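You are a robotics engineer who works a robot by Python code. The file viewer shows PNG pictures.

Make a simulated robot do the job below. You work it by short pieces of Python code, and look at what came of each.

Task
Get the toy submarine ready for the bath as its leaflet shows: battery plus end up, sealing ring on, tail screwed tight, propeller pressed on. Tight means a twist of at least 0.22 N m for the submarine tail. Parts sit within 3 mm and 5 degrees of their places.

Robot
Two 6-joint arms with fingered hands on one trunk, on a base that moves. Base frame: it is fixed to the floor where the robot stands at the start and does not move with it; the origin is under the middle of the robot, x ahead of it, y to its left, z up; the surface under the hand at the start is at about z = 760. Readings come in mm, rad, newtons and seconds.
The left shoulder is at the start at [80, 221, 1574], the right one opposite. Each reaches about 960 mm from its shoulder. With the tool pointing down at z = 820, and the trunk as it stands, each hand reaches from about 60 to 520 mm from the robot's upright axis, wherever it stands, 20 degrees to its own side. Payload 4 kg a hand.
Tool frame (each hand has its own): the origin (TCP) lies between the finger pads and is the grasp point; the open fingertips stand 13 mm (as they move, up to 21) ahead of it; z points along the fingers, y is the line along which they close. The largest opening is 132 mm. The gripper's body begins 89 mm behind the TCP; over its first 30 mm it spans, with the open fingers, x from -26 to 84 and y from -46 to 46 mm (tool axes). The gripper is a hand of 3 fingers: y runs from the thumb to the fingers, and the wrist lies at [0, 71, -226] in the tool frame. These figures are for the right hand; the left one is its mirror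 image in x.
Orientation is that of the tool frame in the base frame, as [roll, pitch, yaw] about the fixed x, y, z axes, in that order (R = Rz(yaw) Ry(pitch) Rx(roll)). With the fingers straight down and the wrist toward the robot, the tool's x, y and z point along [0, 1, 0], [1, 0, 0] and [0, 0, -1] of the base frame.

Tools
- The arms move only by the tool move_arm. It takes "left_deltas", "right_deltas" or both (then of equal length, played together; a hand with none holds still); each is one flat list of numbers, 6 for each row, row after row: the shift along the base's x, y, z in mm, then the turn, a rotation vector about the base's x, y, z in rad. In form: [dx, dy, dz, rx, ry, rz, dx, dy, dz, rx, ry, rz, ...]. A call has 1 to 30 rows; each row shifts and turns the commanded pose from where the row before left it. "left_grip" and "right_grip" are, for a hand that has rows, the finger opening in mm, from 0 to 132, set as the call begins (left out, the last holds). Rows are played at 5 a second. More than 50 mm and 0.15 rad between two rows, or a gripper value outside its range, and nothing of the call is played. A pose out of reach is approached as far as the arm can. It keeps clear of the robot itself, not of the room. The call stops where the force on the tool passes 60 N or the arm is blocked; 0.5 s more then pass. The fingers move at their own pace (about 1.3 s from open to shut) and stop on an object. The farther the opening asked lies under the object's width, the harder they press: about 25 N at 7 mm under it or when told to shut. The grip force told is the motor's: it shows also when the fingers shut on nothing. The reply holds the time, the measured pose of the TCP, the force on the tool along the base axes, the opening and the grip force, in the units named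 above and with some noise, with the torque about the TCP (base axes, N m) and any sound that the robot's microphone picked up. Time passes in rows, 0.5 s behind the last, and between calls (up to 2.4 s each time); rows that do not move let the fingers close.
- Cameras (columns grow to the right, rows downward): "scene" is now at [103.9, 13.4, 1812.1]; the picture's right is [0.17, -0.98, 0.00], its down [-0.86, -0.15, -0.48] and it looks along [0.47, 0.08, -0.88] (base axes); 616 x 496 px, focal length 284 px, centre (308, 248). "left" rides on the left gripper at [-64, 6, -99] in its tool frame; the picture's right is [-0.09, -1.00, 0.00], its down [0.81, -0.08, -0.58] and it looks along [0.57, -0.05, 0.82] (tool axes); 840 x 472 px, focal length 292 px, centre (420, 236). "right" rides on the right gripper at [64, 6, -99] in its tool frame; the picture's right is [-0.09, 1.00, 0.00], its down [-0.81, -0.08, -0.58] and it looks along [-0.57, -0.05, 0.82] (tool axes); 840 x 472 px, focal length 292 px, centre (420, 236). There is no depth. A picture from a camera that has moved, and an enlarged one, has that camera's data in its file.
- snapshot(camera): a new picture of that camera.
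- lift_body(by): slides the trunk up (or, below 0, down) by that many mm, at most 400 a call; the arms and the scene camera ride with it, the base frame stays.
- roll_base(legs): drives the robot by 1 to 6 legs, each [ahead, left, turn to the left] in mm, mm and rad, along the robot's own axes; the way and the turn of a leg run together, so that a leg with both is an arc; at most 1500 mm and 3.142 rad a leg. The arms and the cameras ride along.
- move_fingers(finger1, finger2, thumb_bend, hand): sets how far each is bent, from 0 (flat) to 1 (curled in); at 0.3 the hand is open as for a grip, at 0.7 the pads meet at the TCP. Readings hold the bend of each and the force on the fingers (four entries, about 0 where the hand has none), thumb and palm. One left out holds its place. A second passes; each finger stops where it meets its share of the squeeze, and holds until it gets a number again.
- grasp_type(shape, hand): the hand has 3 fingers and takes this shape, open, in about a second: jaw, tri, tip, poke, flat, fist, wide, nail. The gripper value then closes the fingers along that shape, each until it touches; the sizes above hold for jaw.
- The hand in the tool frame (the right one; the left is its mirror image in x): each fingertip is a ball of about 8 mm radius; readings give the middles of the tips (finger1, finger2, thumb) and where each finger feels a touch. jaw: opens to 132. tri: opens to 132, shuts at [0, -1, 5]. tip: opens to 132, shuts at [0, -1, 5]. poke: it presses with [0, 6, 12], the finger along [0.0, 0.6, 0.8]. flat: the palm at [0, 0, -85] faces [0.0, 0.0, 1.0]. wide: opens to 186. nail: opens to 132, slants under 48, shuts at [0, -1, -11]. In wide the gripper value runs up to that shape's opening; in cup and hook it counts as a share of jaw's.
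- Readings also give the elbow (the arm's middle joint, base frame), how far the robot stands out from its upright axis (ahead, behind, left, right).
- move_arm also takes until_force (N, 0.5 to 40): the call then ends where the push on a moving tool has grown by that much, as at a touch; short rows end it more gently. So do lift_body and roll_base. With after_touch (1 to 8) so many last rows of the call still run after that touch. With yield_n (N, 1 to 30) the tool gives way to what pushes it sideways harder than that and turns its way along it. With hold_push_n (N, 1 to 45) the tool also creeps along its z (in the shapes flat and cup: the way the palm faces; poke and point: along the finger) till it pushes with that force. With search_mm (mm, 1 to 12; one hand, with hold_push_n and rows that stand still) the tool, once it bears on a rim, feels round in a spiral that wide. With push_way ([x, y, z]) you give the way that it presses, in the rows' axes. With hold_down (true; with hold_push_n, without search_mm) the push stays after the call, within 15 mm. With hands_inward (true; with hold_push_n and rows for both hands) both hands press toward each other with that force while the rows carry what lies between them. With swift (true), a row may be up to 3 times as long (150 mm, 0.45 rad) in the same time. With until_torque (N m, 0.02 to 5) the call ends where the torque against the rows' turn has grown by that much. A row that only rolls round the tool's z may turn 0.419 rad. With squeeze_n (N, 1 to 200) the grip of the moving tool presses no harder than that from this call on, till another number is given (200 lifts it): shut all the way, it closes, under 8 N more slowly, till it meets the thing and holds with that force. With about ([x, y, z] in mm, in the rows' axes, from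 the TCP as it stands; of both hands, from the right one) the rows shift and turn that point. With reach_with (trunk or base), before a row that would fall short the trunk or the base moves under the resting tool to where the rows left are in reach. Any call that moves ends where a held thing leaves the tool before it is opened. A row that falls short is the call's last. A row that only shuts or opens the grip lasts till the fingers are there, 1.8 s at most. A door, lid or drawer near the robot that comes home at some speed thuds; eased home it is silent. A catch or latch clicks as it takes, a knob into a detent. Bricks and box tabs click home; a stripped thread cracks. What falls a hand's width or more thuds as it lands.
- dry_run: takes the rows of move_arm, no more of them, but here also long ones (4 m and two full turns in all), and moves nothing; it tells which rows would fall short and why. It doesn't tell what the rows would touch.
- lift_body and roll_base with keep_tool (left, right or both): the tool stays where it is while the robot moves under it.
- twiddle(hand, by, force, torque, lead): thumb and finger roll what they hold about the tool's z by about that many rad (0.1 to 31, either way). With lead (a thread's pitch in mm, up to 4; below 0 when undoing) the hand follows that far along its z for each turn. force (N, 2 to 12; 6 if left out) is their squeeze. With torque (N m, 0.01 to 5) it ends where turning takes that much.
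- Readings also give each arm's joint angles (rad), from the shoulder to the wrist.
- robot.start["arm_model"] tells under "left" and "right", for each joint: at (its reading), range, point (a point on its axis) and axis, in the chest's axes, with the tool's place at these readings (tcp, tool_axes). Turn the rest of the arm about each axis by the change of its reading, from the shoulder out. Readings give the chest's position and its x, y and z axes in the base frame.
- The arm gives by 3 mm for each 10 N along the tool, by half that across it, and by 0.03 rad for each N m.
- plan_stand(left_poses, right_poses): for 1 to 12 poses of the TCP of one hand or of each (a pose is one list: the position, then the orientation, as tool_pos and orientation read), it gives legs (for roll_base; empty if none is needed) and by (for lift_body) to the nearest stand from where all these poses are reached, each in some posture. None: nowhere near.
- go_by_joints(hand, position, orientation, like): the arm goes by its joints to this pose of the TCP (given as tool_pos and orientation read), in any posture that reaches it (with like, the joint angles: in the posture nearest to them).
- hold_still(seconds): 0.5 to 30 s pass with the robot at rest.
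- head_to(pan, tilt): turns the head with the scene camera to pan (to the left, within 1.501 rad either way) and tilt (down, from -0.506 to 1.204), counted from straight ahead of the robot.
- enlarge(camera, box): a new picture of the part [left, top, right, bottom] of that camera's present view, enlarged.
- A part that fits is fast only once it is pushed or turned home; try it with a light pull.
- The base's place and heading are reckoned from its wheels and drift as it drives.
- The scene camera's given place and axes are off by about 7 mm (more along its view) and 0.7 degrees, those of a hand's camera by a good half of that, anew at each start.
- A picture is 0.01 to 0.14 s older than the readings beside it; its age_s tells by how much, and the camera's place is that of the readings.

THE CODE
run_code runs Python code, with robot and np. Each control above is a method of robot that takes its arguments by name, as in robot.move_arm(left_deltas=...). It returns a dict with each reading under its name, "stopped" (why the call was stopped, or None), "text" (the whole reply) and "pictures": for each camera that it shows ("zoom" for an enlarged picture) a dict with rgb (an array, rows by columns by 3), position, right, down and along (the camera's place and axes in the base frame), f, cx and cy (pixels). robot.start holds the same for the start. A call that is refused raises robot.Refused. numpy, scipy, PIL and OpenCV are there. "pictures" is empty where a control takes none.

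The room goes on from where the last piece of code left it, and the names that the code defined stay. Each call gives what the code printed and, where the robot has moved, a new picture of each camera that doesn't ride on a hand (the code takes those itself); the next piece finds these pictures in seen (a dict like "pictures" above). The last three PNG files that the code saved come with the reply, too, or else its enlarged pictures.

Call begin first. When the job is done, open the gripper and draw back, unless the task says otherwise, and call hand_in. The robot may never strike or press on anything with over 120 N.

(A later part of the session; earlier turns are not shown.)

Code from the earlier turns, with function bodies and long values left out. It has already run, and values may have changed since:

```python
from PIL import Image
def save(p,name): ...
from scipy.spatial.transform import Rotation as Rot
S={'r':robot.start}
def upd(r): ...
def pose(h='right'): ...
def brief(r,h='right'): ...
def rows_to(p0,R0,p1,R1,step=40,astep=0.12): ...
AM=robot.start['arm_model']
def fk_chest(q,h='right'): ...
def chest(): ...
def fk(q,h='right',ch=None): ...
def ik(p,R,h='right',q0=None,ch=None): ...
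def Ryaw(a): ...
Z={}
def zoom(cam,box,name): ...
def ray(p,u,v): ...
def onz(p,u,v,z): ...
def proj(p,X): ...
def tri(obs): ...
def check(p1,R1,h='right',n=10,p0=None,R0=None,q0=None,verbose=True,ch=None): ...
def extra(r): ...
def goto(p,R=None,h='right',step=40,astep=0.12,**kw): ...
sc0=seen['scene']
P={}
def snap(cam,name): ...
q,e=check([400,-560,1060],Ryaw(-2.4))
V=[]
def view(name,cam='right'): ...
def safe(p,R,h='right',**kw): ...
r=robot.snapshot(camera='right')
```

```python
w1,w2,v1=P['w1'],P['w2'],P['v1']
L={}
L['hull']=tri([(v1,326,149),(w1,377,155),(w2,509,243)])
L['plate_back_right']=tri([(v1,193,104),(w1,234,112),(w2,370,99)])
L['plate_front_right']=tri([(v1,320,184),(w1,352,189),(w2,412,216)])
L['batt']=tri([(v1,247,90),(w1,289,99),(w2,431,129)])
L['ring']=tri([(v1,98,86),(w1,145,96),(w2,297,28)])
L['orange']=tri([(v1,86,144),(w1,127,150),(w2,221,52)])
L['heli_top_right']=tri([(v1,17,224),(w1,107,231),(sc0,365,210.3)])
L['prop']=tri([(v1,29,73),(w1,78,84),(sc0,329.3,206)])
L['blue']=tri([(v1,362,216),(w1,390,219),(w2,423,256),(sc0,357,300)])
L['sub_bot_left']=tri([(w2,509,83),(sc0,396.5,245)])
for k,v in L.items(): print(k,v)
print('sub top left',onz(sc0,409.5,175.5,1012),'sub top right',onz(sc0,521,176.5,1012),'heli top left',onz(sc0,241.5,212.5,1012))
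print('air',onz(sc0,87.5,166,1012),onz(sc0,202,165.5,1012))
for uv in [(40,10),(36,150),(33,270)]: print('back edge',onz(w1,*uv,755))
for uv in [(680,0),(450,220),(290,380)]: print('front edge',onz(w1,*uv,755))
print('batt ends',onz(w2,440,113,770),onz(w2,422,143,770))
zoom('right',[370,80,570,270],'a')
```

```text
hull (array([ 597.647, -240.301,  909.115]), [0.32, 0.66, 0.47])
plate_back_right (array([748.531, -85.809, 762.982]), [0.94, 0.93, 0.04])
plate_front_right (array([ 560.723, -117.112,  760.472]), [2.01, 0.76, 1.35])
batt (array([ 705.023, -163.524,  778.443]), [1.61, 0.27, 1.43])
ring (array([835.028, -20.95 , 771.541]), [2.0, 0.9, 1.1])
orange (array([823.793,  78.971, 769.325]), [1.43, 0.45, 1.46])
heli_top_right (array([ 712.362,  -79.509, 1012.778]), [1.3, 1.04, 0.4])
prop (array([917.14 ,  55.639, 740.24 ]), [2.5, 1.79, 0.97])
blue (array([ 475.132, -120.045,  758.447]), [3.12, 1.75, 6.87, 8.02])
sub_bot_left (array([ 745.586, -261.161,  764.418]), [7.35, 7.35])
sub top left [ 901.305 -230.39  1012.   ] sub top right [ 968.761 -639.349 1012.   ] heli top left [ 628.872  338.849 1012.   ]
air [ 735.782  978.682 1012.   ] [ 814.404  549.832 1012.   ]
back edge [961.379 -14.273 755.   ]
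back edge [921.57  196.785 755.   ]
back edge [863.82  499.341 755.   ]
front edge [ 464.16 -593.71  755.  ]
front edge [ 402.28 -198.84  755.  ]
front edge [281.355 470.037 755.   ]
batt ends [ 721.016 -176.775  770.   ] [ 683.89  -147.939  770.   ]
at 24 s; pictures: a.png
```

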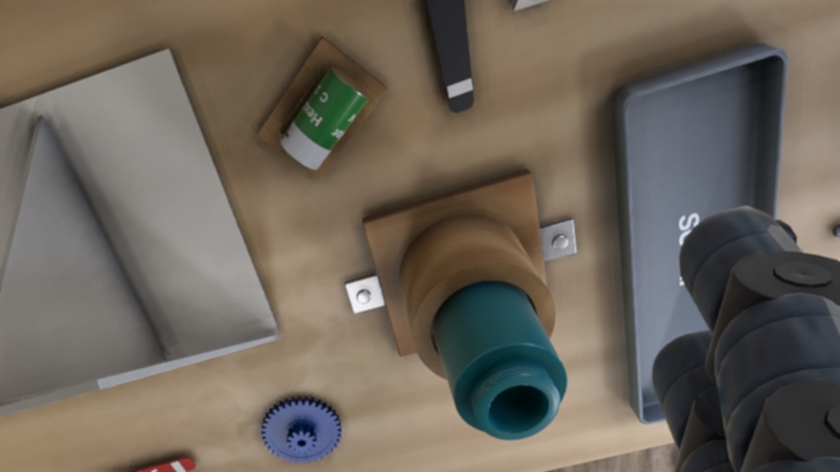

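```python
safe([560,-330,1090],Ryaw(-2.0))
for sh in ['tip','tri','nail','jaw']:
    r=upd(robot.grasp_type(shape=sh,hand='right')); print(sh,r['right_fingertips'],r['right_width'])
    for w in (50,26,10):
        r=upd(robot.move_arm(right_deltas=[0]*6,right_grip=w)); print('  ',w,r['right_fingertips'],r['right_width'],r['right_bend'])
        if w==26: view('sh_'+sh)
im=Image.new('RGB',(1680,944))
for i,sh in enumerate(['tip','tri','nail','jaw']): im.paste(Image.open('sh_'+sh+'.png'),((i%2)*840,(i//2)*472))
im.save('a.png')
```

```text
t 25.7 stopped None right [559.2, -328.5, 1090.5] [-3.14, -0.003, -0.428] F [0.8, 0.8, 0.4] T [0.0, 0.04, 0.01] w 131.8 ff 0.0
  > right joints allow a turn about the tool's z of: [1.222, -0.349]
tip [[12.1, 73.7, 5.2], [-12.1, 74.1, 4.7], [0.2, -75.7, 3.9]] 131.8
   50 [[11.9, 33.4, 5.4], [-12.2, 32.8, 4.8], [0.0, -34.4, 3.7]] 49.6 [0.55, 0.55, 0.55]
   26 [[12.2, 21.1, 5.3], [-12.1, 20.8, 4.0], [0.1, -21.6, 4.2]] 26.2 [0.62, 0.62, 0.62]
   10 [[12.5, 12.7, 5.0], [-12.4, 12.3, 5.4], [-0.4, -12.4, 3.2]] 11.6 [0.68, 0.68, 0.67]
tri [[11.2, 72.4, 4.7], [-11.6, 71.8, 5.4], [-0.4, -73.6, 5.1]] 131.6
   50 [[11.8, 32.4, 5.7], [-12.0, 31.9, 4.6], [0.1, -33.3, 4.3]] 48.6 [0.56, 0.56, 0.55]
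   26 [[12.1, 20.8, 5.1], [-12.5, 21.0, 4.7], [0.2, -22.0, 4.2]] 24.6 [0.62, 0.62, 0.63]
   10 [[11.3, 11.3, 5.2], [-12.0, 11.8, 4.7], [0.6, -12.8, 4.6]] 10.5 [0.68, 0.68, 0.67]
nail [[11.8, 72.3, 5.5], [-12.1, 72.0, 6.6], [-0.2, -74.3, 5.1]] 132.0
   50 [[12.2, 32.6, -9.3], [-12.7, 32.4, -8.8], [0.2, -33.7, -10.4]] 50.2 [0.58, 0.58, 0.48]
   26 [[12.8, 21.1, -11.2], [-12.1, 20.9, -10.6], [-0.2, -21.4, -12.0]] 25.6 [0.68, 0.68, 0.48]
   10 [[12.2, 13.3, -10.5], [-12.3, 12.8, -11.2], [-0.2, -14.1, -12.1]] 9.2 [0.72, 0.72, 0.54]
jaw [[11.8, 71.7, 6.3], [-12.3, 71.6, 6.3], [0.0, -72.9, 4.4]] 129.2
   50 [[12.7, 33.7, 6.0], [-11.5, 32.9, 5.4], [-0.5, -33.8, 4.9]] 50.1 [0.55, 0.55, 0.55]
   26 [[11.6, 21.6, 4.7], [-12.1, 20.9, 4.5], [0.1, -21.8, 3.5]] 27.1 [0.62, 0.62, 0.62]
   10 [[11.9, 12.0, 4.1], [-12.3, 11.9, 4.0], [-0.5, -10.3, 2.1]] 12.1 [0.68, 0.68, 0.68]
at 48 s; pictures: scene, sh_nail.png, sh_jaw.png, a.png
```

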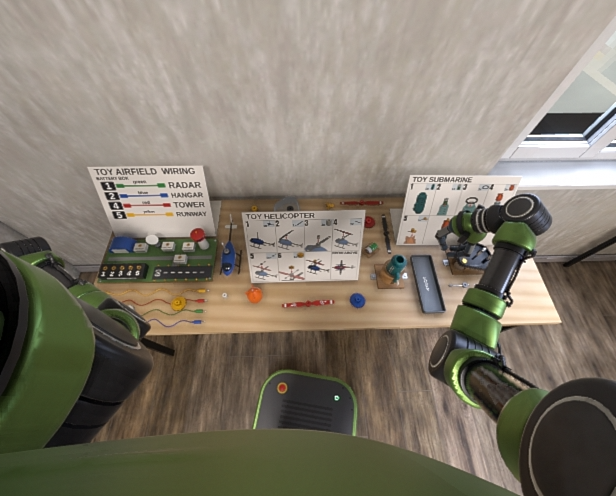

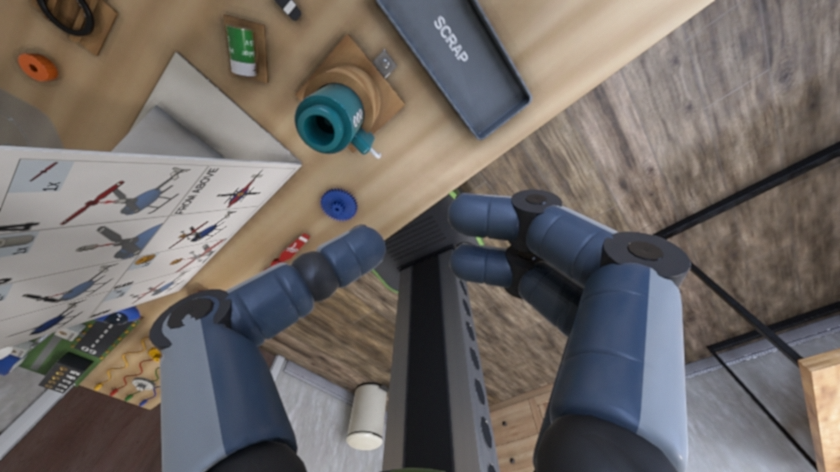

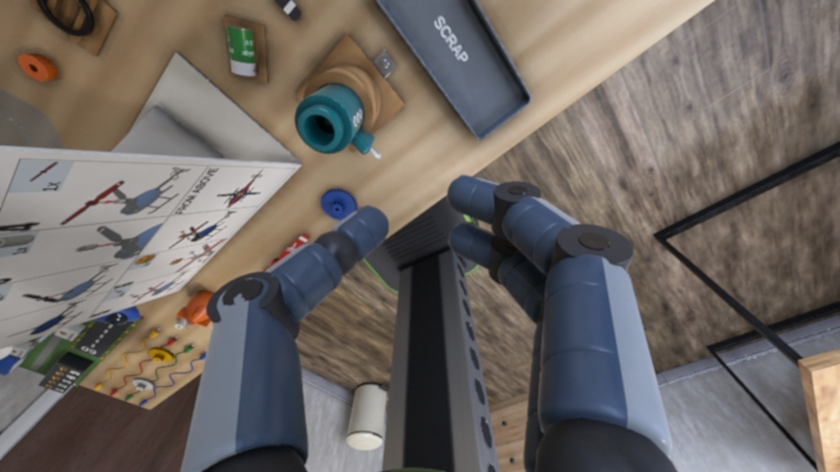

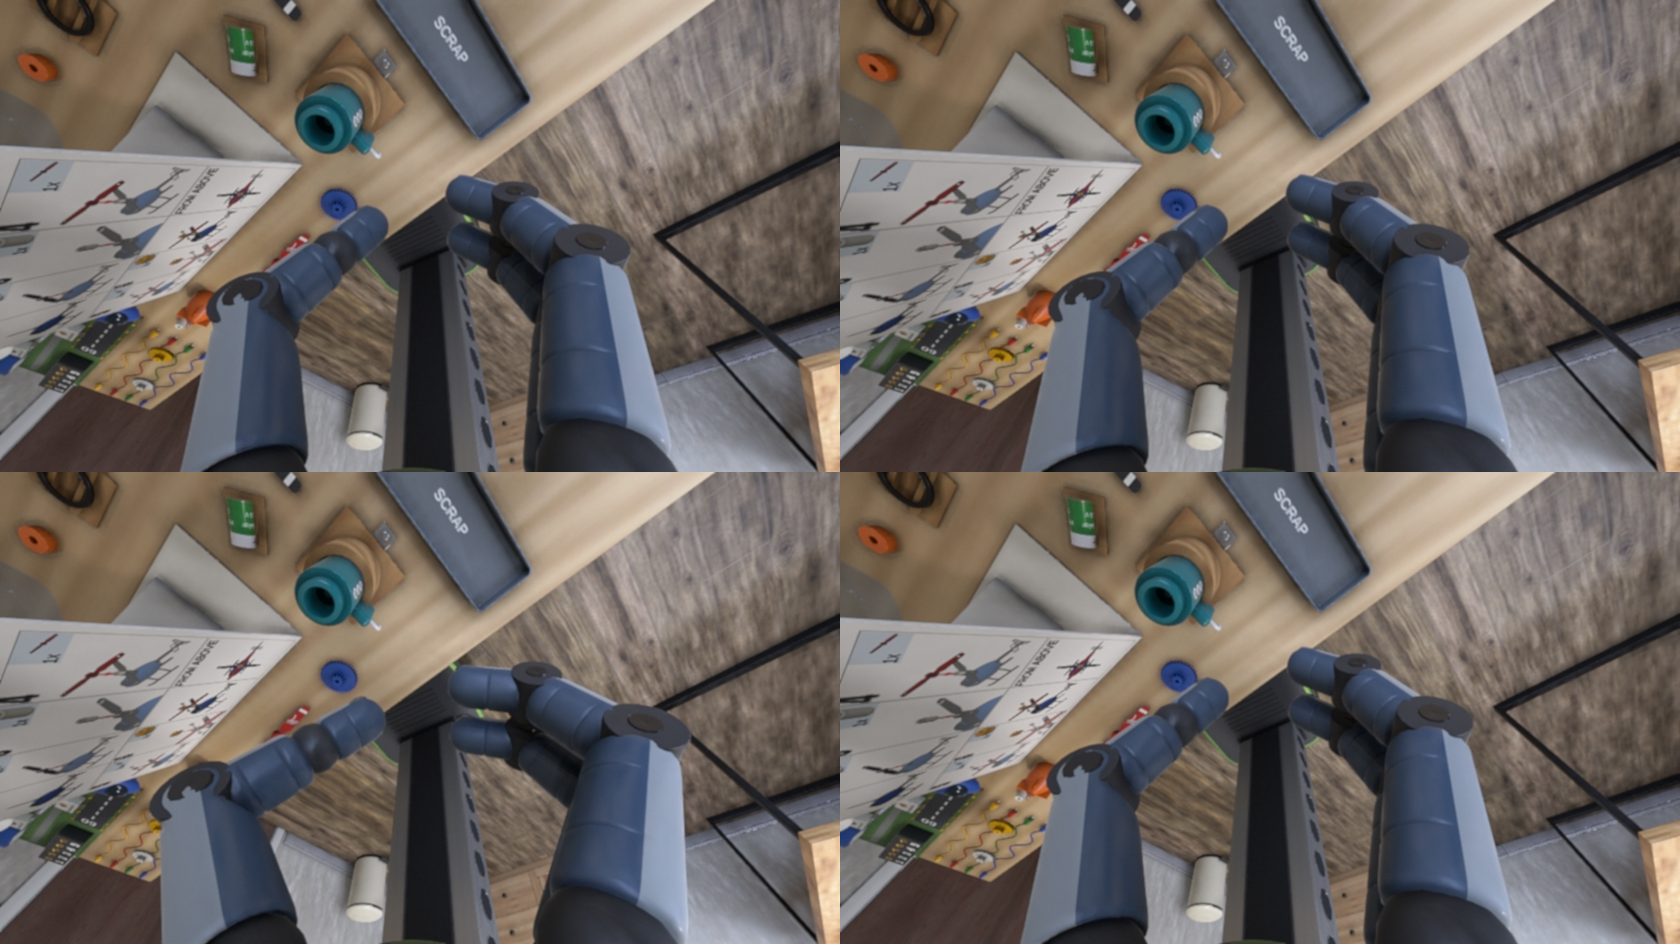

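```python
def quad_pts(a,b,c,d,n=24):
    a,b,c,d=map(lambda x:np.array(x,float),(a,b,c,d))
    s=np.linspace(0,1,n*2)[:,None,None]; t=np.linspace(0,1,n)[None,:,None]
    return ((a*(1-s)+b*s)*(1-t)+(d*(1-s)+c*s)*t).reshape(-1,3)
OB={}
OB['heli']=quad_pts([561,-117,760],[474,300,760],[628,338,1013],[712,-80,1013])
OB['heli_rib']=np.vstack([quad_pts([573,-50,760],[720,-20,760],[660,-32,900],[650,-34,900],8),quad_pts([520,210,760],[667,240,760],[607,228,900],[597,226,900],8)])
OB['sub']=quad_pts([745,-268,760],[830,-686,760],[985,-655,1013],[898,-236,1013])
OB['air']=quad_pts([660,520,760],[575,945,760],[735,978,1013],[814,550,1013])
def cyl(c,r,z0,z1):
    a=np.linspace(0,2*np.pi,24,endpoint=False)
    return np.array([[c[0]+r*np.cos(t),c[1]+r*np.sin(t),z] for t in a for z in np.linspace(z0,z1,12)])
OB['hull']=cyl((598,-240),28,760,905)
OB['gearbox']=np.vstack([cyl((690,-500),75,760,860),cyl((690,-500),40,860,910)])
WN=np.array([np.cos(0.195),np.sin(0.195),0]); WD=WN@np.array([961,-14,0])  # table's back edge, taken as the wall
def segd(X,a,b):
    ab=b-a; t=np.clip((X-a)@ab/(ab@ab+1e-9),0,1); return np.linalg.norm(X-(a+t[:,None]*ab),axis=1).min()
def caps(q,h='right',ch=None,w=60):
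    p,R,pts=fk(q,h,ch); sx=1 if h=='right' else -1
    T=lambda x,y,z:p+R@np.array([sx*x,y,z])
    o=w/2+8
    return {'upper':(pts[1],pts[3],62),'fore':(pts[3],pts[5],52),'wrist':(pts[5],T(0,0,-150),48),'body':(T(0,0,-150),T(0,0,-100),46),
      'cam':(T(64,6,-99),T(64,6,-125),26),
      'f1':(T(12,o,5),T(12,o+28,-35),12),'f2':(T(-12,o,5),T(-12,o+28,-35),12),'th':(T(0,-o,5),T(0,-o-30,-35),12),
      'f1b':(T(12,35,-95),T(12,o+28,-35),15),'f2b':(T(-12,35,-95),T(-12,o+28,-35),15),'thb':(T(0,-35,-95),T(0,-o-30,-35),15)}
def clear(q,h='right',ch=None,w=60,skip=()):
    res=[]
    for k,(a,b,r) in caps(q,h,ch,w).items():
        for n,X in OB.items():
            if n in skip: continue
            res.append((segd(X,a,b)-r,k,n))
        res.append((WD-max(WN@a,WN@b)-r,k,'wall'))
        if k not in('f1','f2','th'): res.append((min(a[2],b[2])-760-r,k,'table'))
    res.sort(); return [(round(float(d)),k,n) for d,k,n in res[:2]]
def mkch(x,y,th,z):
    A=Rot.from_rotvec([0,0,th]).as_matrix(); return np.array([x,y,z])+A@np.array([4,0,0]),A
rng=np.random.default_rng(0)
def iks(p,R,h='right',ch=None,n=10):
    sols=[]; m=AM[h]
    for i in range(n):
        q0=np.array([rng.uniform(-.5,.8),rng.uniform(0,1),0,rng.uniform(.5,1.8),rng.uniform(-2.5,2.5),rng.uniform(-1.8,1.8),rng.uniform(-2.8,2.8)])
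        q,e=ik(np.array(p,float),R,h,q0,ch)
        if e<1 and not any(np.abs(q-s).max()<0.05 for s in sols): sols.append(q)
    return sols
def Rhor(psi,pitch=0):
    z=np.array([np.cos(psi)*np.cos(pitch),np.sin(psi)*np.cos(pitch),-np.sin(pitch)]); y=np.array([-np.sin(psi),np.cos(psi),0]); x=np.cross(y,z)
    return Rot.from_matrix(np.array([x,y,z]).T)
rad=np.radians
for st in [(150,0,0,1500),(180,-50,0,1550)]:
    ch=mkch(*st); print('STAND',st)
    tests=[('batt',[705,-163,780],Ryaw(rad(-128)))]+[('ins%d'%a,[598,-240,935],Rhor(rad(a))) for a in (0,30,60,90,120)]+[('ring%d'%a,[835,-21,778],Ryaw(rad(a))) for a in (-170,-78,-30,12,60,102,150)]+[('prop%d'%a,[900,50,772],Ryaw(rad(a))) for a in (-150,-110,60,102,150,180)]+[('tail%d'%a,[423,275,785],Ryaw(rad(a))) for a in (-90,-135,0,135)]
    for n,p,R in tests:
        for q in iks(p,R,'right',ch,6): print('  ',n,q,clear(q,'right',ch,skip=('hull',) if n.startswith('ins') else ()))
```

```text
STAND (150, 0, 0, 1500)
   batt [-0.007  0.21   0.     1.061 -2.457  0.921 -1.228] [(23, 'f2b', 'hull'), (26, 'f2', 'hull')]
   ins0 [-0.355 -0.431  0.     1.459  1.286  1.132 -2.538] [(85, 'cam', 'table'), (95, 'f1b', 'heli')]
   ins0 [-0.354 -0.431  0.     1.459 -1.856 -1.132  0.604] [(85, 'cam', 'table'), (95, 'f1b', 'heli')]
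   ins30 [ 0.473 -0.426  0.     1.457  2.6   -0.607  2.027] [(85, 'cam', 'table'), (112, 'f1', 'heli')]
   ins30 [ 0.474 -0.426  0.     1.456 -0.542  0.608 -1.114] [(85, 'cam', 'table'), (112, 'f1', 'heli')]
   ins60 [ 0.746 -0.165  0.     1.263 -1.343  1.149 -0.521] [(85, 'cam', 'table'), (109, 'wrist', 'gearbox')]
   ins90 [ 0.689  0.188  0.     0.856  1.573 -1.561  2.617] [(53, 'wrist', 'gearbox'), (56, 'body', 'gearbox')]
   ins90 [ 0.689  0.188  0.     0.856 -1.568  1.561 -0.525] [(53, 'wrist', 'gearbox'), (56, 'body', 'gearbox')]
   tail-90 [-1.146  0.328  0.     0.91  -2.678  0.639 -0.713] [(35, 'cam', 'heli'), (43, 'f1', 'heli')]
   tail-135 [-1.262  0.332  0.     0.903 -0.499 -0.659 -2.356] [(19, 'th', 'heli'), (23, 'thb', 'heli')]
STAND (180, -50, 0, 1550)
   batt [-0.131  0.21   0.     0.896  0.751 -0.72   1.884] [(23, 'f2b', 'hull'), (26, 'f2', 'hull')]
   batt [-0.131  0.21   0.     0.896 -2.39   0.721 -1.257] [(23, 'f2b', 'hull'), (26, 'f2', 'hull')]
   ins0 [-0.744 -0.332  0.     1.205  1.489  1.471 -2.442] [(85, 'cam', 'table'), (95, 'f1b', 'heli')]
   ins0 [-0.743 -0.332  0.     1.205 -1.653 -1.47   0.699] [(85, 'cam', 'table'), (95, 'f1b', 'heli')]
   ins30 [ 0.185 -0.423  0.     1.256 -0.016  0.735 -1.56 ] [(85, 'cam', 'table'), (112, 'f1', 'heli')]
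   ins60 [ 0.667 -0.203  0.     1.11   1.933 -1.141  2.399] [(85, 'cam', 'table'), (109, 'wrist', 'gearbox')]
   ins60 [ 0.668 -0.203  0.     1.109 -1.209  1.142 -0.743] [(85, 'cam', 'table'), (109, 'wrist', 'gearbox')]
   ins90 [ 0.63   0.152  0.     0.712 -1.529  1.517 -0.706] [(53, 'wrist', 'gearbox'), (56, 'body', 'gearbox')]
   ins90 [ 0.63   0.151  0.     0.713  1.613 -1.517  2.436] [(53, 'wrist', 'gearbox'), (56, 'body', 'gearbox')]
at 48 s; pictures: none, as the robot has not moved
```

```python
import time
t0=time.time()
for st in [(220,0,0.195,1400),(220,80,0.195,1400),(220,0,0.195,1330)]:
    ch=mkch(*st); print('STAND',st)
    tests=[('batt',[705,-163,780],Ryaw(rad(-128)))]+[('ins%d'%a,[598,-240,935],Rhor(rad(a))) for a in (30,60,90)]+[('ring%d'%a,[835,-21,778],Ryaw(rad(a))) for a in (-170,-120,-78,-30,12,60,102,150)]+[('prop%d'%a,[900,50,772],Ryaw(rad(a))) for a in (-150,-110,60,102,150,180)]+[('tail%d'%a,[423,275,785],Ryaw(rad(a))) for a in (-90,-135,0,135)]+[('scr%d'%a,[598,-240,920],Ryaw(rad(a))) for a in (-135,-90,-45,0,45,90,135,180)]
    for n,p,R in tests:
        ss=iks(p,R,'right',ch,4)
        ss=sorted(ss,key=lambda q:abs(q[4]))[:1]
        for q in ss: print('  ',n,q,clear(q,'right',ch,skip=('hull',) if n[:3] in('ins','scr') else ()))
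print(time.time()-t0)
```

```text
STAND (220, 0, 0.195, 1400)
   batt [ 0.247 -0.163  0.     1.788  0.589 -1.24   2.097] [(23, 'f2b', 'hull'), (26, 'f2', 'hull')]
   ins30 [ 1.491 -0.705  0.     1.919 -1.407  1.151 -0.393] [(85, 'cam', 'table'), (112, 'f1', 'heli')]
   ins60 [ 1.374 -0.405  0.     1.774 -1.565  1.528 -0.202] [(85, 'cam', 'table'), (109, 'wrist', 'gearbox')]
   ins90 [ 1.153 -0.128  0.     1.548  1.528 -1.827  2.987] [(53, 'wrist', 'gearbox'), (56, 'body', 'gearbox')]
   ring-120 [-0.061  0.257  0.     1.292  0.542 -1.087  2.208] [(-28, 'fore', 'heli'), (38, 'f1b', 'table')]
   ring-78 [-0.021  0.406  0.     1.074 -2.442  1.499 -1.622] [(-9, 'fore', 'heli'), (35, 'cam', 'wall')]
   ring-30 [-0.062  0.622  0.     0.716  0.488 -1.845  0.792] [(6, 'fore', 'heli'), (20, 'fore', 'wall')]
   ring12 [-0.14   0.774  0.     0.433  0.085 -1.904  0.124] [(2, 'fore', 'wall'), (6, 'wrist', 'wall')]
   ring60 [-0.235  0.667  0.     0.635 -0.401 -1.881 -0.627] [(7, 'fore', 'heli'), (26, 'fore', 'wall')]
   ring102 [-0.287  0.477  0.     0.961 -0.67  -1.644 -1.279] [(-28, 'fore', 'heli'), (38, 'f1b', 'table')]
   ring150 [-0.269  0.287  0.     1.251 -0.618 -1.185 -2.02 ] [(-47, 'fore', 'heli'), (32, 'wrist', 'heli')]
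   prop-110 [-0.139  0.593  0.     0.749 -2.492  0.968 -1.162] [(-30, 'cam', 'wall'), (-9, 'fore', 'heli')]
   prop150 [-0.329  0.637  0.     0.67  -0.702 -1.039 -1.81 ] [(-19, 'thb', 'wall'), (-16, 'th', 'wall')]
   prop180 [-0.282  0.518  0.     0.876 -0.423 -0.803 -2.462] [(-34, 'thb', 'wall'), (-31, 'th', 'wall')]
   tail-90 [-1.178  0.088  0.     1.534  0.159 -0.942  2.897] [(35, 'cam', 'heli'), (43, 'f1', 'heli')]
   tail-135 [-1.303  0.126  0.     1.488  2.654  1.103  0.821] [(19, 'th', 'heli'), (23, 'thb', 'heli')]
   tail0 [-1.067  0.338  0.     1.199  0.673 -1.742  1.311] [(7, 'f1b', 'heli'), (10, 'f1', 'heli')]
   tail135 [-1.317  0.427  0.     1.064 -0.54  -1.946 -0.929] [(28, 'th', 'heli'), (32, 'thb', 'heli')]
   scr-135 [ 0.597 -0.376  0.     2.375  0.64  -1.673  2.13 ] [(89, 'thb', 'heli'), (92, 'th', 'heli')]
   scr90 [ 0.067 -0.275  0.     2.299 -0.776 -1.994 -1.788] [(84, 'f2b', 'heli'), (87, 'f2', 'heli')]
   scr135 [ 0.136 -0.43   0.     2.41  -0.504 -1.486 -2.384] [(110, 'f2', 'heli'), (119, 'f2b', 'heli')]
   scr180 [ 0.396 -0.485  0.     2.444  0.133 -1.276  2.947] [(132, 'th', 'heli'), (135, 'thb', 'heli')]
STAND (220, 80, 0.195, 1400)
   batt [ 0.489 -0.126  0.     1.753  0.654 -1.383  1.896] [(23, 'f2b', 'hull'), (26, 'f2', 'hull')]
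   ins30 [ 1.618 -0.513  0.     1.839 -1.493  1.258 -0.259] [(85, 'cam', 'table'), (112, 'f1', 'heli')]
   ins60 [ 1.479 -0.213  0.     1.628  1.558 -1.632  2.985] [(85, 'cam', 'table'), (109, 'wrist', 'gearbox')]
   ins90 [ 1.271  0.057  0.     1.35  -1.639  1.943 -0.175] [(53, 'wrist', 'gearbox'), (56, 'body', 'gearbox')]
   ring-120 [ 0.109  0.217  0.     1.347 -2.54   1.191 -1.081] [(-42, 'fore', 'heli'), (38, 'thb', 'table')]
   ring-78 [ 0.133  0.369  0.     1.131  0.689 -1.613  1.415] [(-28, 'fore', 'heli'), (35, 'cam', 'wall')]
   ring-30 [ 0.077  0.552  0.     0.838  0.426 -1.951  0.687] [(-8, 'fore', 'heli'), (20, 'fore', 'wall')]
   ring60 [-0.103  0.529  0.     0.877 -0.485 -1.919 -0.797] [(-13, 'fore', 'heli'), (26, 'fore', 'wall')]
   ring102 [-0.147  0.365  0.     1.136 -0.692 -1.605 -1.427] [(-37, 'fore', 'heli'), (38, 'f1b', 'table')]
   ring150 [-0.111  0.198  0.     1.373 -0.554 -1.124 -2.184] [(-51, 'fore', 'heli'), (32, 'wrist', 'heli')]
   prop-150 [-0.073  0.394  0.     1.074  0.227 -0.803  2.785] [(-37, 'fore', 'heli'), (-32, 'thb', 'wall')]
   prop-110 [ 0.     0.501  0.     0.905 -2.478  1.102 -1.242] [(-30, 'cam', 'wall'), (-20, 'fore', 'heli')]
   prop102 [-0.223  0.804  0.     0.355 -0.694 -1.387 -1.151] [(-3, 'fore', 'wall'), (-1, 'wrist', 'wall')]
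   prop150 [-0.2    0.477  0.     0.943 -0.63  -1.049 -2.006] [(-26, 'fore', 'heli'), (-19, 'thb', 'wall')]
   prop180 [-0.144  0.399  0.     1.066 -0.297 -0.822 -2.673] [(-37, 'fore', 'heli'), (-34, 'thb', 'wall')]
   tail-90 [-1.132 -0.121  0.     1.763  0.192 -0.969  2.845] [(35, 'cam', 'heli'), (43, 'f1', 'heli')]
   tail-135 [-1.286 -0.089  0.     1.732 -0.473 -1.12  -2.352] [(19, 'th', 'heli'), (23, 'thb', 'heli')]
   tail0 [-1.01   0.118  0.     1.497  0.674 -1.839  1.316] [(7, 'f1b', 'heli'), (10, 'f1', 'heli')]
   scr-135 [ 0.877 -0.253  0.     2.283 -2.415  1.857 -1.191] [(89, 'thb', 'heli'), (92, 'th', 'heli')]
   scr90 [ 0.376 -0.269  0.     2.295 -0.71  -1.807 -2.004] [(84, 'f2b', 'heli'), (87, 'f2', 'heli')]
   scr135 [ 0.512 -0.397  0.     2.39   2.838  1.362  0.433] [(110, 'f2', 'heli'), (119, 'f2b', 'heli')]
   scr180 [ 0.76  -0.389  0.     2.384  0.355 -1.393  2.622] [(132, 'th', 'heli'), (135, 'thb', 'heli')]
STAND (220, 0, 0.195, 1330)
   batt [ 0.247 -0.154  0.     1.983 -2.581  1.412 -0.93 ] [(23, 'f2b', 'hull'), (26, 'f2', 'hull')]
   ins30 [ 1.489 -0.777  0.     2.16  -1.483  1.127 -0.209] [(85, 'cam', 'table'), (112, 'f1', 'heli')]
   ins60 [ 1.373 -0.445  0.     2.009 -1.574  1.527 -0.007] [(85, 'cam', 'table'), (109, 'wrist', 'gearbox')]
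   ins90 [ 1.153 -0.157  0.     1.783 -1.559  1.83   0.057] [(53, 'wrist', 'gearbox'), (56, 'body', 'gearbox')]
   ring-120 [-0.061  0.252  0.     1.503  0.5   -1.265  2.319] [(-27, 'fore', 'heli'), (38, 'f1b', 'table')]
   ring-78 [-0.022  0.386  0.     1.309  0.701 -1.664  1.659] [(-13, 'fore', 'heli'), (35, 'cam', 'wall')]
   ring102 [-0.287  0.446  0.     1.216 -0.692 -1.818 -1.421] [(-48, 'fore', 'heli'), (38, 'f1b', 'table')]
   ring150 [-0.269  0.279  0.     1.465 -0.581 -1.356 -2.142] [(-47, 'fore', 'heli'), (32, 'wrist', 'heli')]
   prop-150 [-0.216  0.454  0.     1.187  0.09  -0.951  3.002] [(-51, 'fore', 'heli'), (-32, 'thb', 'wall')]
   prop-110 [-0.139  0.532  0.     1.061  0.571 -1.174  2.143] [(-49, 'fore', 'heli'), (-30, 'cam', 'wall')]
   prop102 [-0.339  0.856  0.     0.476 -0.655 -1.592 -1.173] [(-3, 'fore', 'wall'), (-1, 'wrist', 'wall')]
   prop150 [-0.329  0.563  0.     1.009  2.514  1.247  1.152] [(-49, 'fore', 'heli'), (-19, 'thb', 'wall')]
   prop180 [-0.282  0.475  0.     1.153 -0.354 -1.019 -2.574] [(-49, 'fore', 'heli'), (-34, 'thb', 'wall')]
   tail-90 [-1.178  0.096  0.     1.728  0.142 -1.142  2.932] [(35, 'cam', 'heli'), (43, 'f1', 'heli')]
   tail-135 [-1.302  0.132  0.     1.684 -0.451 -1.283 -2.419] [(19, 'th', 'heli'), (23, 'thb', 'heli')]
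   tail0 [-1.067  0.33   0.     1.415  0.707 -1.903  1.447] [(7, 'f1b', 'heli'), (10, 'f1', 'heli')]
   scr-135 [ 0.596 -0.273  0.     2.526  0.672 -1.874  2.289] [(89, 'thb', 'heli'), (92, 'th', 'heli')]
   scr135 [ 0.136 -0.328  0.     2.566 -0.508 -1.713 -2.509] [(110, 'f2', 'heli'), (119, 'f2b', 'heli')]
29.202319860458374
at 48 s; pictures: none, as the robot has not moved
```

```python
t0=time.time()
def best(p,Rs,ch,h='right',w=50,skip=()):
    out=[]
    for lab,R in Rs:
        q0=np.array([0,.5,0,.9,0,-1.5,0]); 
        b=None
        for q6 in (-2,0,2):
            q0[6]=q6
            q,e=ik(np.array(p,float),R,h,q0,ch)
            if e<1: b=q;break
        if b is not None: out.append((clear(b,h,ch,w,skip)[0],lab))
    out.sort(reverse=True); return out[:3]
for (x,y,th) in [(250,-100,0.195),(270,-200,0.195),(250,-150,0.5),(290,-300,0.195)]:
  for z in (1400,1500):
    ch=mkch(x,y,th,z); print((x,y,th,z),'shoulder',ch[0]+ch[1]@np.array([75,-222,0]))
    print('   ring',best([835,-21,778],[(a,Ryaw(rad(a))) for a in range(-150,151,30)],ch))
    print('   prop',best([890,45,772],[(a,Ryaw(rad(a))) for a in range(-150,181,30)],ch,w=30))
print(time.time()-t0)
```

```text
(250, -100, 0.195, 1400) shoulder [ 370.519 -302.485 1400.   ]
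   ring [((20, 'fore', 'wall'), -30), ((19, 'fore', 'heli'), -60), ((10, 'fore', 'heli'), -90)]
   prop [((3, 'thb', 'wall'), 150), ((-13, 'fore', 'heli'), -120), ((-19, 'fore', 'heli'), 180)]
(250, -100, 0.195, 1500) shoulder [ 370.519 -302.485 1500.   ]
   ring [((29, 'fore', 'heli'), -90), ((-1, 'fore', 'heli'), -120), ((-10, 'fore', 'heli'), 150)]
   prop []
(270, -200, 0.195, 1400) shoulder [ 390.519 -402.485 1400.   ]
   ring [((36, 'cam', 'wall'), -60), ((29, 'fore', 'heli'), -90), ((10, 'fore', 'heli'), 120)]
   prop []
(270, -200, 0.195, 1500) shoulder [ 390.519 -402.485 1500.   ]
   ring [((14, 'fore', 'heli'), -120), ((-14, 'fore', 'heli'), -150)]
   prop []
(250, -150, 0.5, 1400) shoulder [ 425.761 -306.949 1400.   ]
   ring [((23, 'fore', 'heli'), -60), ((20, 'fore', 'wall'), -30), ((16, 'fore', 'heli'), -90)]
   prop [((10, 'wrist', 'wall'), 120), ((-14, 'fore', 'heli'), 150), ((-20, 'fore', 'heli'), -120)]
(250, -150, 0.5, 1500) shoulder [ 425.761 -306.949 1500.   ]
   ring [((36, 'cam', 'wall'), -60), ((25, 'fore', 'heli'), -90), ((10, 'fore', 'heli'), 120)]
   prop [((-7, 'thb', 'wall'), -150), ((-11, 'cam', 'wall'), -120)]
(290, -300, 0.195, 1400) shoulder [ 410.519 -502.485 1400.   ]
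   ring [((37, 'cam', 'wall'), -90), ((15, 'fore', 'heli'), -120), ((-17, 'fore', 'heli'), -150)]
   prop []
(290, -300, 0.195, 1500) shoulder [ 410.519 -502.485 1500.   ]
   ring []
   prop []
31.502551794052124
at 48 s; pictures: none, as the robot has not moved
```

```python
ql=np.array(S['r']['left_joint angles']); print(ql)
for q in ([1.1,0.1,0,1.9,-0.68,-1.4,-1.77],[1.0,-0.1,0,2.1,-0.6,-1.2,-1.8],[0.9,0.0,0,2.1,-0.5,-1.4,-1.8]):
    p,R,pts=fk(np.array(q),'left'); print(q,p,Rot.from_matrix(R).as_euler('xyz'),R[:,2],pts[3],pts[5]); check(p,Rot.from_matrix(R),'left')
check([430,-420,1080],Ryaw(-2.4))
```

```text
[ 1.15   0.454  0.     1.103 -0.679 -1.379 -1.775]
[1.1, 0.1, 0, 1.9, -0.68, -1.4, -1.77] [ 250.152  709.04  1115.711] [-3.025 -0.419  0.813] [ 0.193  0.374 -0.907] [ 111.752  287.609 1204.881] [ 259.808  578.856 1312.829]
err [0.0, 0.0, 0.0, 0.0, 0.0, 0.0, 0.0, 0.0, 0.0, 0.0] q [ 1.1   0.1   0.    1.9  -0.68 -1.4  -1.77]
[1.0, -0.1, 0, 2.1, -0.6, -1.2, -1.8] [ 295.502  644.987 1126.482] [-2.971 -0.555  0.528] [ 0.363  0.408 -0.838] [  77.822  220.873 1197.266] [ 254.212  495.873 1305.247]
err [0.0, 0.0, 0.0, 0.0, 0.0, 0.0, 0.0, 0.0, 0.0, 0.0] q [ 1.  -0.1  0.   2.1 -0.6 -1.2 -1.8]
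[0.9, 0.0, 0, 2.1, -0.5, -1.4, -1.8] [ 357.971  617.457 1145.614] [ 3.133 -0.543  0.569] [ 0.44   0.271 -0.856] [ 101.23   250.33  1199.208] [ 296.448  496.632 1339.296]
err [0.0, 0.0, 0.0, 0.0, 0.0, 0.0, 0.0, 0.0, 0.0, 0.0] q [ 0.9  0.   0.   2.1 -0.5 -1.4 -1.8]
err [0.0, 0.0, 0.0, 0.0, 0.0, 0.0, 0.0, 0.0, 0.0, 0.0] q [ 0.688  0.06   0.     1.925  0.711 -1.799  1.947]
at 48 s; pictures: none, as the robot has not moved
```

```python
p,R,pts=fk(np.array([1.25,-0.1,0,2.15,-0.6,-1.25,-1.8]),'left'); print(p)
safe(p,Rot.from_matrix(R),'left')
safe([430,-420,1080],Ryaw(-2.4),right_grip=70)
r=upd(robot.roll_base(legs=[[190,-70,0.195]])); print(r['text'])
r=upd(robot.head_to(pan=-0.2,tilt=1.1))
```

```text
[ 180.553  681.002 1143.249]
t 49.8 stopped None left [181.8, 682.1, 1146.4] [-2.987, -0.562, 0.811] F [-0.1, -0.1, -0.3] T [0.03, -0.02, 0.01] w 132.0 ff 0.0
  > left joints allow a turn about the tool's z of: [0.873, -1.047]
t 51.3 stopped None right [429.1, -420.9, 1080.7] [3.141, 0.005, -0.834] F [-0.2, -0.3, -0.6] T [-0.05, -0.02, 0.0] w 69.6 ff 0.1
  > right joints allow a turn about the tool's z of: [1.047, -0.349]
time: 53.8
left_tool_pos: [240.2, 651.0, 1146.0]
left_orientation: [-2.982, -0.572, 1.004]
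left_wrist_force: [-0.9, 0.6, -0.4]
left_ft_torque: [0.01, 0.02, -0.03]
left_width: 132.0
left_finger_force: 0.1
left_shape: jaw
left_bend: [0.3, 0.3, 0.3]
left_finger forces: [0.1, 0.0, 0.0, 0.1, 0.0, 0.0]
left_fingertips: [[-11.5, 73.7, 5.4], [12.0, 73.5, 4.9], [-0.6, -74.8, 4.3]]
left_joint angles: [1.264, -0.103, 0.0, 2.162, -0.583, -1.248, -1.813]
left_elbow: [231.2, 177.8, 1195.4]
right_tool_pos: [699.5, -380.6, 1081.2]
right_orientation: [-3.141, 0.002, -0.636]
right_wrist_force: [0.4, 0.9, 1.1]
right_ft_torque: [-0.01, -0.06, 0.01]
right_width: 69.6
right_finger_force: 0.1
right_shape: jaw
right_bend: [0.49, 0.49, 0.49]
right_finger forces: [0.0, 0.1, 0.0, 0.1, 0.0, 0.0]
right_fingertips: [[12.8, 42.8, 4.4], [-11.2, 43.3, 4.9], [0.7, -44.0, 3.9]]
right_joint angles: [0.698, 0.054, 0.0, 1.937, 0.716, -1.808, 1.95]
right_elbow: [369.2, -282.0, 1203.1]
trunk travel left (down, up): [-827.0, 13.0]
robot x, y, heading: [198.0, -51.2, 0.196]
stands out: [491.0, 290.0, 745.0, 534.0]
chest position: [197.0, -52.6, 1575.0]
chest axes: [[0.9806, 0.1959, -0.0004], [-0.1959, 0.9806, -0.0002], [0.0004, 0.0003, 1.0]]
head pan, tilt: [0.175, 1.068]
at 55 s; pictures: scene
```

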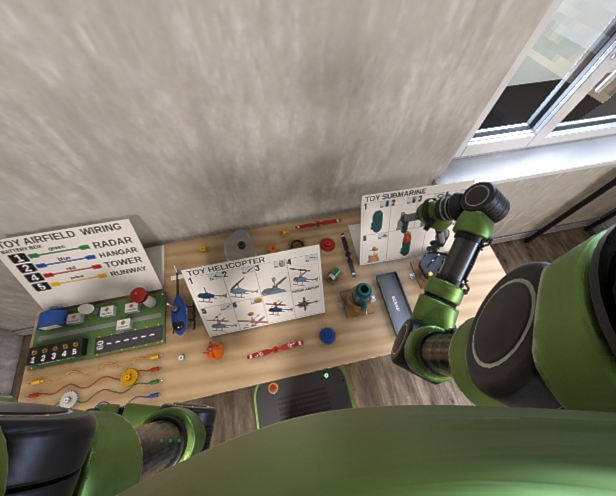

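```python
ps=[robot.snapshot(camera='right')['pictures']['right'] for i in range(5)]
for p in ps: print(p['position'],p['along'],p['right'],p['age_s'])
for i in range(4):
    r=upd(robot.hold_still(seconds=0.5)); brief(r)
print(fk(S['r']['right_joint angles'])[0])
for a in range(-180,181,30):
    for z in (1000,1060):
        q,e=check([620,-270,z],Ryaw(rad(a)),verbose=False) if abs(a)<180 else (None,99)
        ss=iks([620,-270,z],Ryaw(rad(a)),n=4); ss=sorted(ss,key=lambda q:abs(q[4]))[:1]
        print(a,z,e,ss,[clear(q) for q in ss])
```

```text
[ 749.1 -424.1 1178.7] [-0.432  0.384 -0.816] [-0.666 -0.746  0.003] 0.031
[ 749.1 -424.1 1178.7] [-0.432  0.384 -0.816] [-0.666 -0.746  0.003] 0.031
[ 749.1 -424.1 1178.7] [-0.432  0.384 -0.816] [-0.666 -0.746  0.003] 0.031
[ 749.1 -424.1 1178.7] [-0.432  0.384 -0.816] [-0.666 -0.746  0.003] 0.031
[ 749.1 -424.1 1178.7] [-0.432  0.384 -0.816] [-0.666 -0.746  0.003] 0.031
t 55.6 stopped None right [698.8, -380.6, 1080.3] [3.141, 0.002, -0.636] F [0.2, -0.5, -0.7] T [0.01, -0.01, -0.01] w 69.6 ff 0.0
t 56.1 stopped None right [698.7, -380.6, 1080.4] [3.141, 0.002, -0.636] F [0.5, 0.4, 0.0] T [0.02, -0.01, 0.02] w 69.6 ff 0.1
t 56.6 stopped None right [698.7, -380.6, 1080.4] [3.141, 0.002, -0.636] F [-0.1, 0.5, 0.4] T [-0.02, 0.02, 0.01] w 69.6 ff 0.0
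t 57.1 stopped None right [698.7, -380.6, 1080.4] [3.141, 0.002, -0.636] F [-1.0, 0.2, 0.4] T [0.01, -0.01, 0.01] w 69.6 ff 0.0
[ 696.047 -382.037 1082.661]
-180 1000 99 [] []
-180 1060 99 [] []
-150 1000 0.0 [array([ 0.403, -0.355,  0.   ,  2.08 ,  0.475, -1.209,  2.36 ])] [[(79, 'f2', 'hull'), (82, 'th', 'hull')]]
-150 1060 0.0 [array([ 0.403, -0.331,  0.   ,  2.239,  0.451, -1.372,  2.445])] [[(139, 'f2', 'hull'), (141, 'th', 'hull')]]
-120 1000 0.0 [array([ 0.475, -0.268,  0.   ,  2.014, -2.47 ,  1.551, -1.27 ])] [[(79, 'th', 'hull'), (83, 'f2', 'hull')]]
-120 1060 0.0 [array([ 0.474, -0.243,  0.   ,  2.169,  0.677, -1.692,  1.985])] [[(139, 'th', 'hull'), (141, 'f2', 'hull')]]
-90 1000 0.0 [array([ 0.473, -0.17 ,  0.   ,  1.928,  0.708, -1.892,  1.482])] [[(78, 'th', 'hull'), (87, 'f2', 'hull')]]
-90 1060 4.1 [] []
-60 1000 41.4 [] []
-60 1060 73.8 [] []
-30 1000 91.4 [] []
-30 1060 126.5 [] []
0 1000 112.7 [] []
0 1060 145.6 [] []
30 1000 123.4 [] []
30 1060 149.4 [] []
60 1000 267.9 [] []
60 1060 276.9 [] []
90 1000 245.8 [array([ 0.018, -0.189,  0.   ,  1.945, -0.714, -1.829, -1.556])] [[(78, 'f2', 'hull'), (79, 'f1', 'hull')]]
90 1060 244.3 [array([ 0.018, -0.162,  0.   ,  2.097, -0.754, -1.962, -1.682])] [[(138, 'f2', 'hull'), (139, 'f1', 'hull')]]
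120 1000 189.6 [array([ 0.029, -0.288,  0.   ,  2.029, -0.65 , -1.481, -1.955])] [[(79, 'f2', 'hull'), (80, 'f1', 'hull')]]
120 1060 195.6 [array([ 0.029, -0.262,  0.   ,  2.185, -0.649, -1.626, -2.064])] [[(138, 'f2', 'hull'), (139, 'f1', 'hull')]]
150 1000 106.2 [array([ 0.116, -0.367,  0.   ,  2.089, -0.412, -1.153, -2.48 ])] [[(78, 'f1', 'hull'), (81, 'f2', 'hull')]]
150 1060 112.1 [array([ 0.116, -0.345,  0.   ,  2.249, -0.388, -1.321, -2.554])] [[(138, 'f1', 'hull'), (140, 'f2', 'hull')]]
180 1000 99 [] []
180 1060 99 [] []
at 57 s; pictures: scene
```

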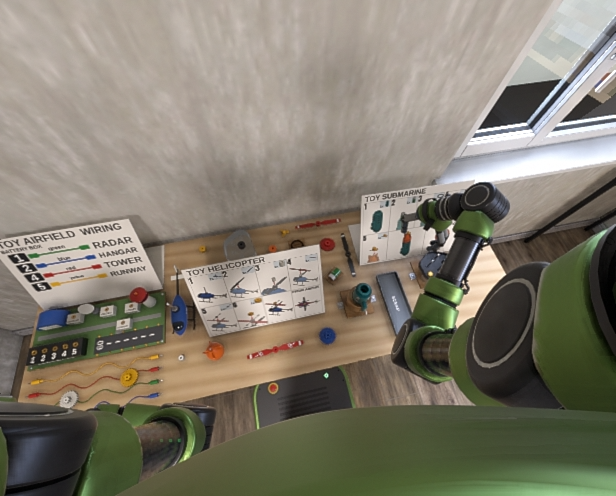

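```python
def pathcheck(p1,R1,h='right',n=8,w=None,skip=(),p0=None,R0=None,q0=None,ch=None):
    if p0 is None: p0,R0=pose(h)
    if w is None: w=S['r'][h+'_width']
    q=np.array(S['r'][h+'_joint angles']) if q0 is None else q0
    rv=(R1*R0.inv()).as_rotvec(); em=0; cm=(999,)
    for s in np.linspace(0,1,n+1)[1:]:
        q,e=ik(p0+s*(np.array(p1)-p0),Rot.from_rotvec(rv*s)*R0,h,q,ch); em=max(em,e)
        if e>3: return q,e,cm
        cm=min(cm,clear(q,h,ch,w,skip)[0])
    return q,em,cm
def safe(p,R=None,h='right',margin=15,skip=(),w=None,**kw):
    if R is None: R=pose(h)[1]
    q,e,c=pathcheck(p,R,h,skip=skip,w=w)
    if e>1.5 or c[0]<margin:
        raise Exception('unsafe %s err %.1f clear %s q %s'%(p,e,c,q))
    return goto(p,R,h,**kw)
def settle(t=0.5): return upd(robot.hold_still(seconds=t))
def Rt(yaw,ty=0,tx=0): return Ryaw(rad(yaw))*Rot.from_euler('yx',[rad(ty),rad(tx)])
V=[]
plan=[([690,-300,1050],Rt(-120)),([720,-170,1075],Rt(-100,15)),([740,-150,1060],Rt(-80,25)),([690,-240,1000],Rt(-110,20)),([620,-280,1000],Rt(-150,0)),([600,-300,1020],Rt(-160,20,10)),([650,-230,1020],Rt(-60,30)),([660,-200,1030],Rt(-30,10,25)),([660,-230,1020],Rt(10,10,30))]
p0,R0=pose(); q=None
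for p,R in plan:
    q,e,c=pathcheck(p,R,p0=p0,R0=R0,q0=q); print(p,q,round(e,1),c,R.as_matrix()[:,2]); p0,R0=np.array(p),R
```

```text
[690, -300, 1050] [ 0.502 -0.046  0.     1.952  0.683 -1.692  1.952] 0.0 (150, 'f2', 'hull') [ 0. -0. -1.]
[720, -170, 1075] [ 0.123 -0.086  0.     2.045  0.611 -1.528  1.835] 0.0 (65, 'th', 'heli') [ 0.255 -0.045 -0.966]
[740, -150, 1060] [ 0.144 -0.084  0.     1.958  0.743 -1.547  1.399] 0.0 (43, 'th', 'heli') [ 0.416  0.073 -0.906]
[690, -240, 1000] [ 0.289 -0.273  0.     1.977  0.624 -1.25   1.638] 0.0 (43, 'th', 'heli') [ 0.321 -0.117 -0.94 ]
[620, -280, 1000] [ 0.442 -0.349  0.     2.076  0.493 -1.228  2.325] 0.0 (78, 'f2', 'hull') [ 0. -0. -1.]
[600, -300, 1020] [ 0.257 -0.611  0.     2.206  0.097 -0.67   2.585] 0.0 (84, 'f2', 'hull') [ 0.27  -0.266 -0.925]
[650, -230, 1020] [ 0.526 -0.249  0.     1.968  0.851 -1.906  0.741] 0.0 (93, 'f2', 'hull') [ 0.433  0.25  -0.866]
[660, -200, 1030] [ 0.451 -0.157  0.     1.882  0.852 -2.007  0.805] 20.1 (103, 'f2', 'hull') [-0.274  0.358 -0.893]
[660, -230, 1020] [ 0.18   0.143  0.     1.31   0.788 -2.007  0.772] 160.1 (999,) [-0.515  0.086 -0.853]
at 57 s; pictures: none, as the robot has not moved
```

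```python
view('c0')
for i,(p,R) in enumerate(plan[:7]):
    safe(p,R); settle(); view('c%d'%(i+1))
def sheet(names,out,cols=2,scale=1.0):
    ims=[Image.open(n+'.png') for n in names]; w=max(i.width for i in ims); h=max(i.height for i in ims)
    im=Image.new('RGB',(w*cols,h*((len(ims)+cols-1)//cols)))
    for i,x in enumerate(ims): im.paste(x,((i%cols)*w,(i//cols)*h))
    if scale!=1: im=im.resize((int(im.width*scale),int(im.height*scale)),Image.LANCZOS)
    im.save(out+'.png')
sheet(['c0','c1','c2','c3'],'a'); sheet(['c4','c5','c6','c7'],'b')
```

```text
t 58.3 stopped None right [691.8, -299.7, 1049.8] [3.14, 0.002, -0.523] F [-0.7, 0.4, -0.5] T [-0.03, -0.02, 0.02] w 69.6 ff 0.1
  > right joints allow a turn about the tool's z of: [1.047, -0.349]
t 60.1 stopped None right [718.9, -169.2, 1076.5] [3.139, -0.26, -0.176] F [0.2, 0.3, 0.2] T [-0.02, 0.01, -0.03] w 69.6 ff 0.1
  > right joints allow a turn about the tool's z of: [1.047, -0.698]
t 61.9 stopped None right [739.2, -150.0, 1059.1] [-3.141, -0.436, 0.174] F [0.8, 0.3, 0.8] T [-0.02, 0.01, -0.01] w 69.6 ff 0.0
  > right joints allow a turn about the tool's z of: [1.396, -0.698]
t 64.6 stopped None right [690.4, -239.2, 1000.2] [3.135, -0.346, -0.341] F [0.0, 1.2, 0.6] T [0.0, -0.01, 0.02] w 69.6 ff 0.1
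  > right joints allow a turn about the tool's z of: [0.873, -1.222]
t 67.1 stopped None right [618.8, -279.5, 1000.3] [-3.138, -0.007, -1.05] F [-0.1, 0.8, 1.0] T [0.01, -0.02, 0.0] w 69.6 ff 0.0
  > right joints allow a turn about the tool's z of: [0.524, -1.222]
t 68.5 stopped None right [614.8, -285.2, 1006.2] [-3.099, -0.1, -1.105] F [0.0, 0.6, 0.2] T [0.02, -0.02, 0.01] w 69.6 ff 0.1
  > right hand out of reach, approached as far as the arm can: row 2 (row 2: the arm would meet the robot's body; short by 8.0 mm and 0.087 rad)
  > right joints allow a turn about the tool's z of: [0.0, -1.222]
t 69.8 stopped None right [616.0, -282.5, 1005.8] [-3.07, -0.125, -1.007] F [-1.1, 0.0, 0.9] T [0.0, 0.01, -0.01] w 69.6 ff 0.1
  > right hand out of reach, approached as far as the arm can: row 2 (row 2: the arm would meet the robot's body; short by 5.0 mm and 0.105 rad)
  > right joints allow a turn about the tool's z of: [0.0, -1.222]
at 70 s; pictures: scene, c7.png, a.png, b.png
```

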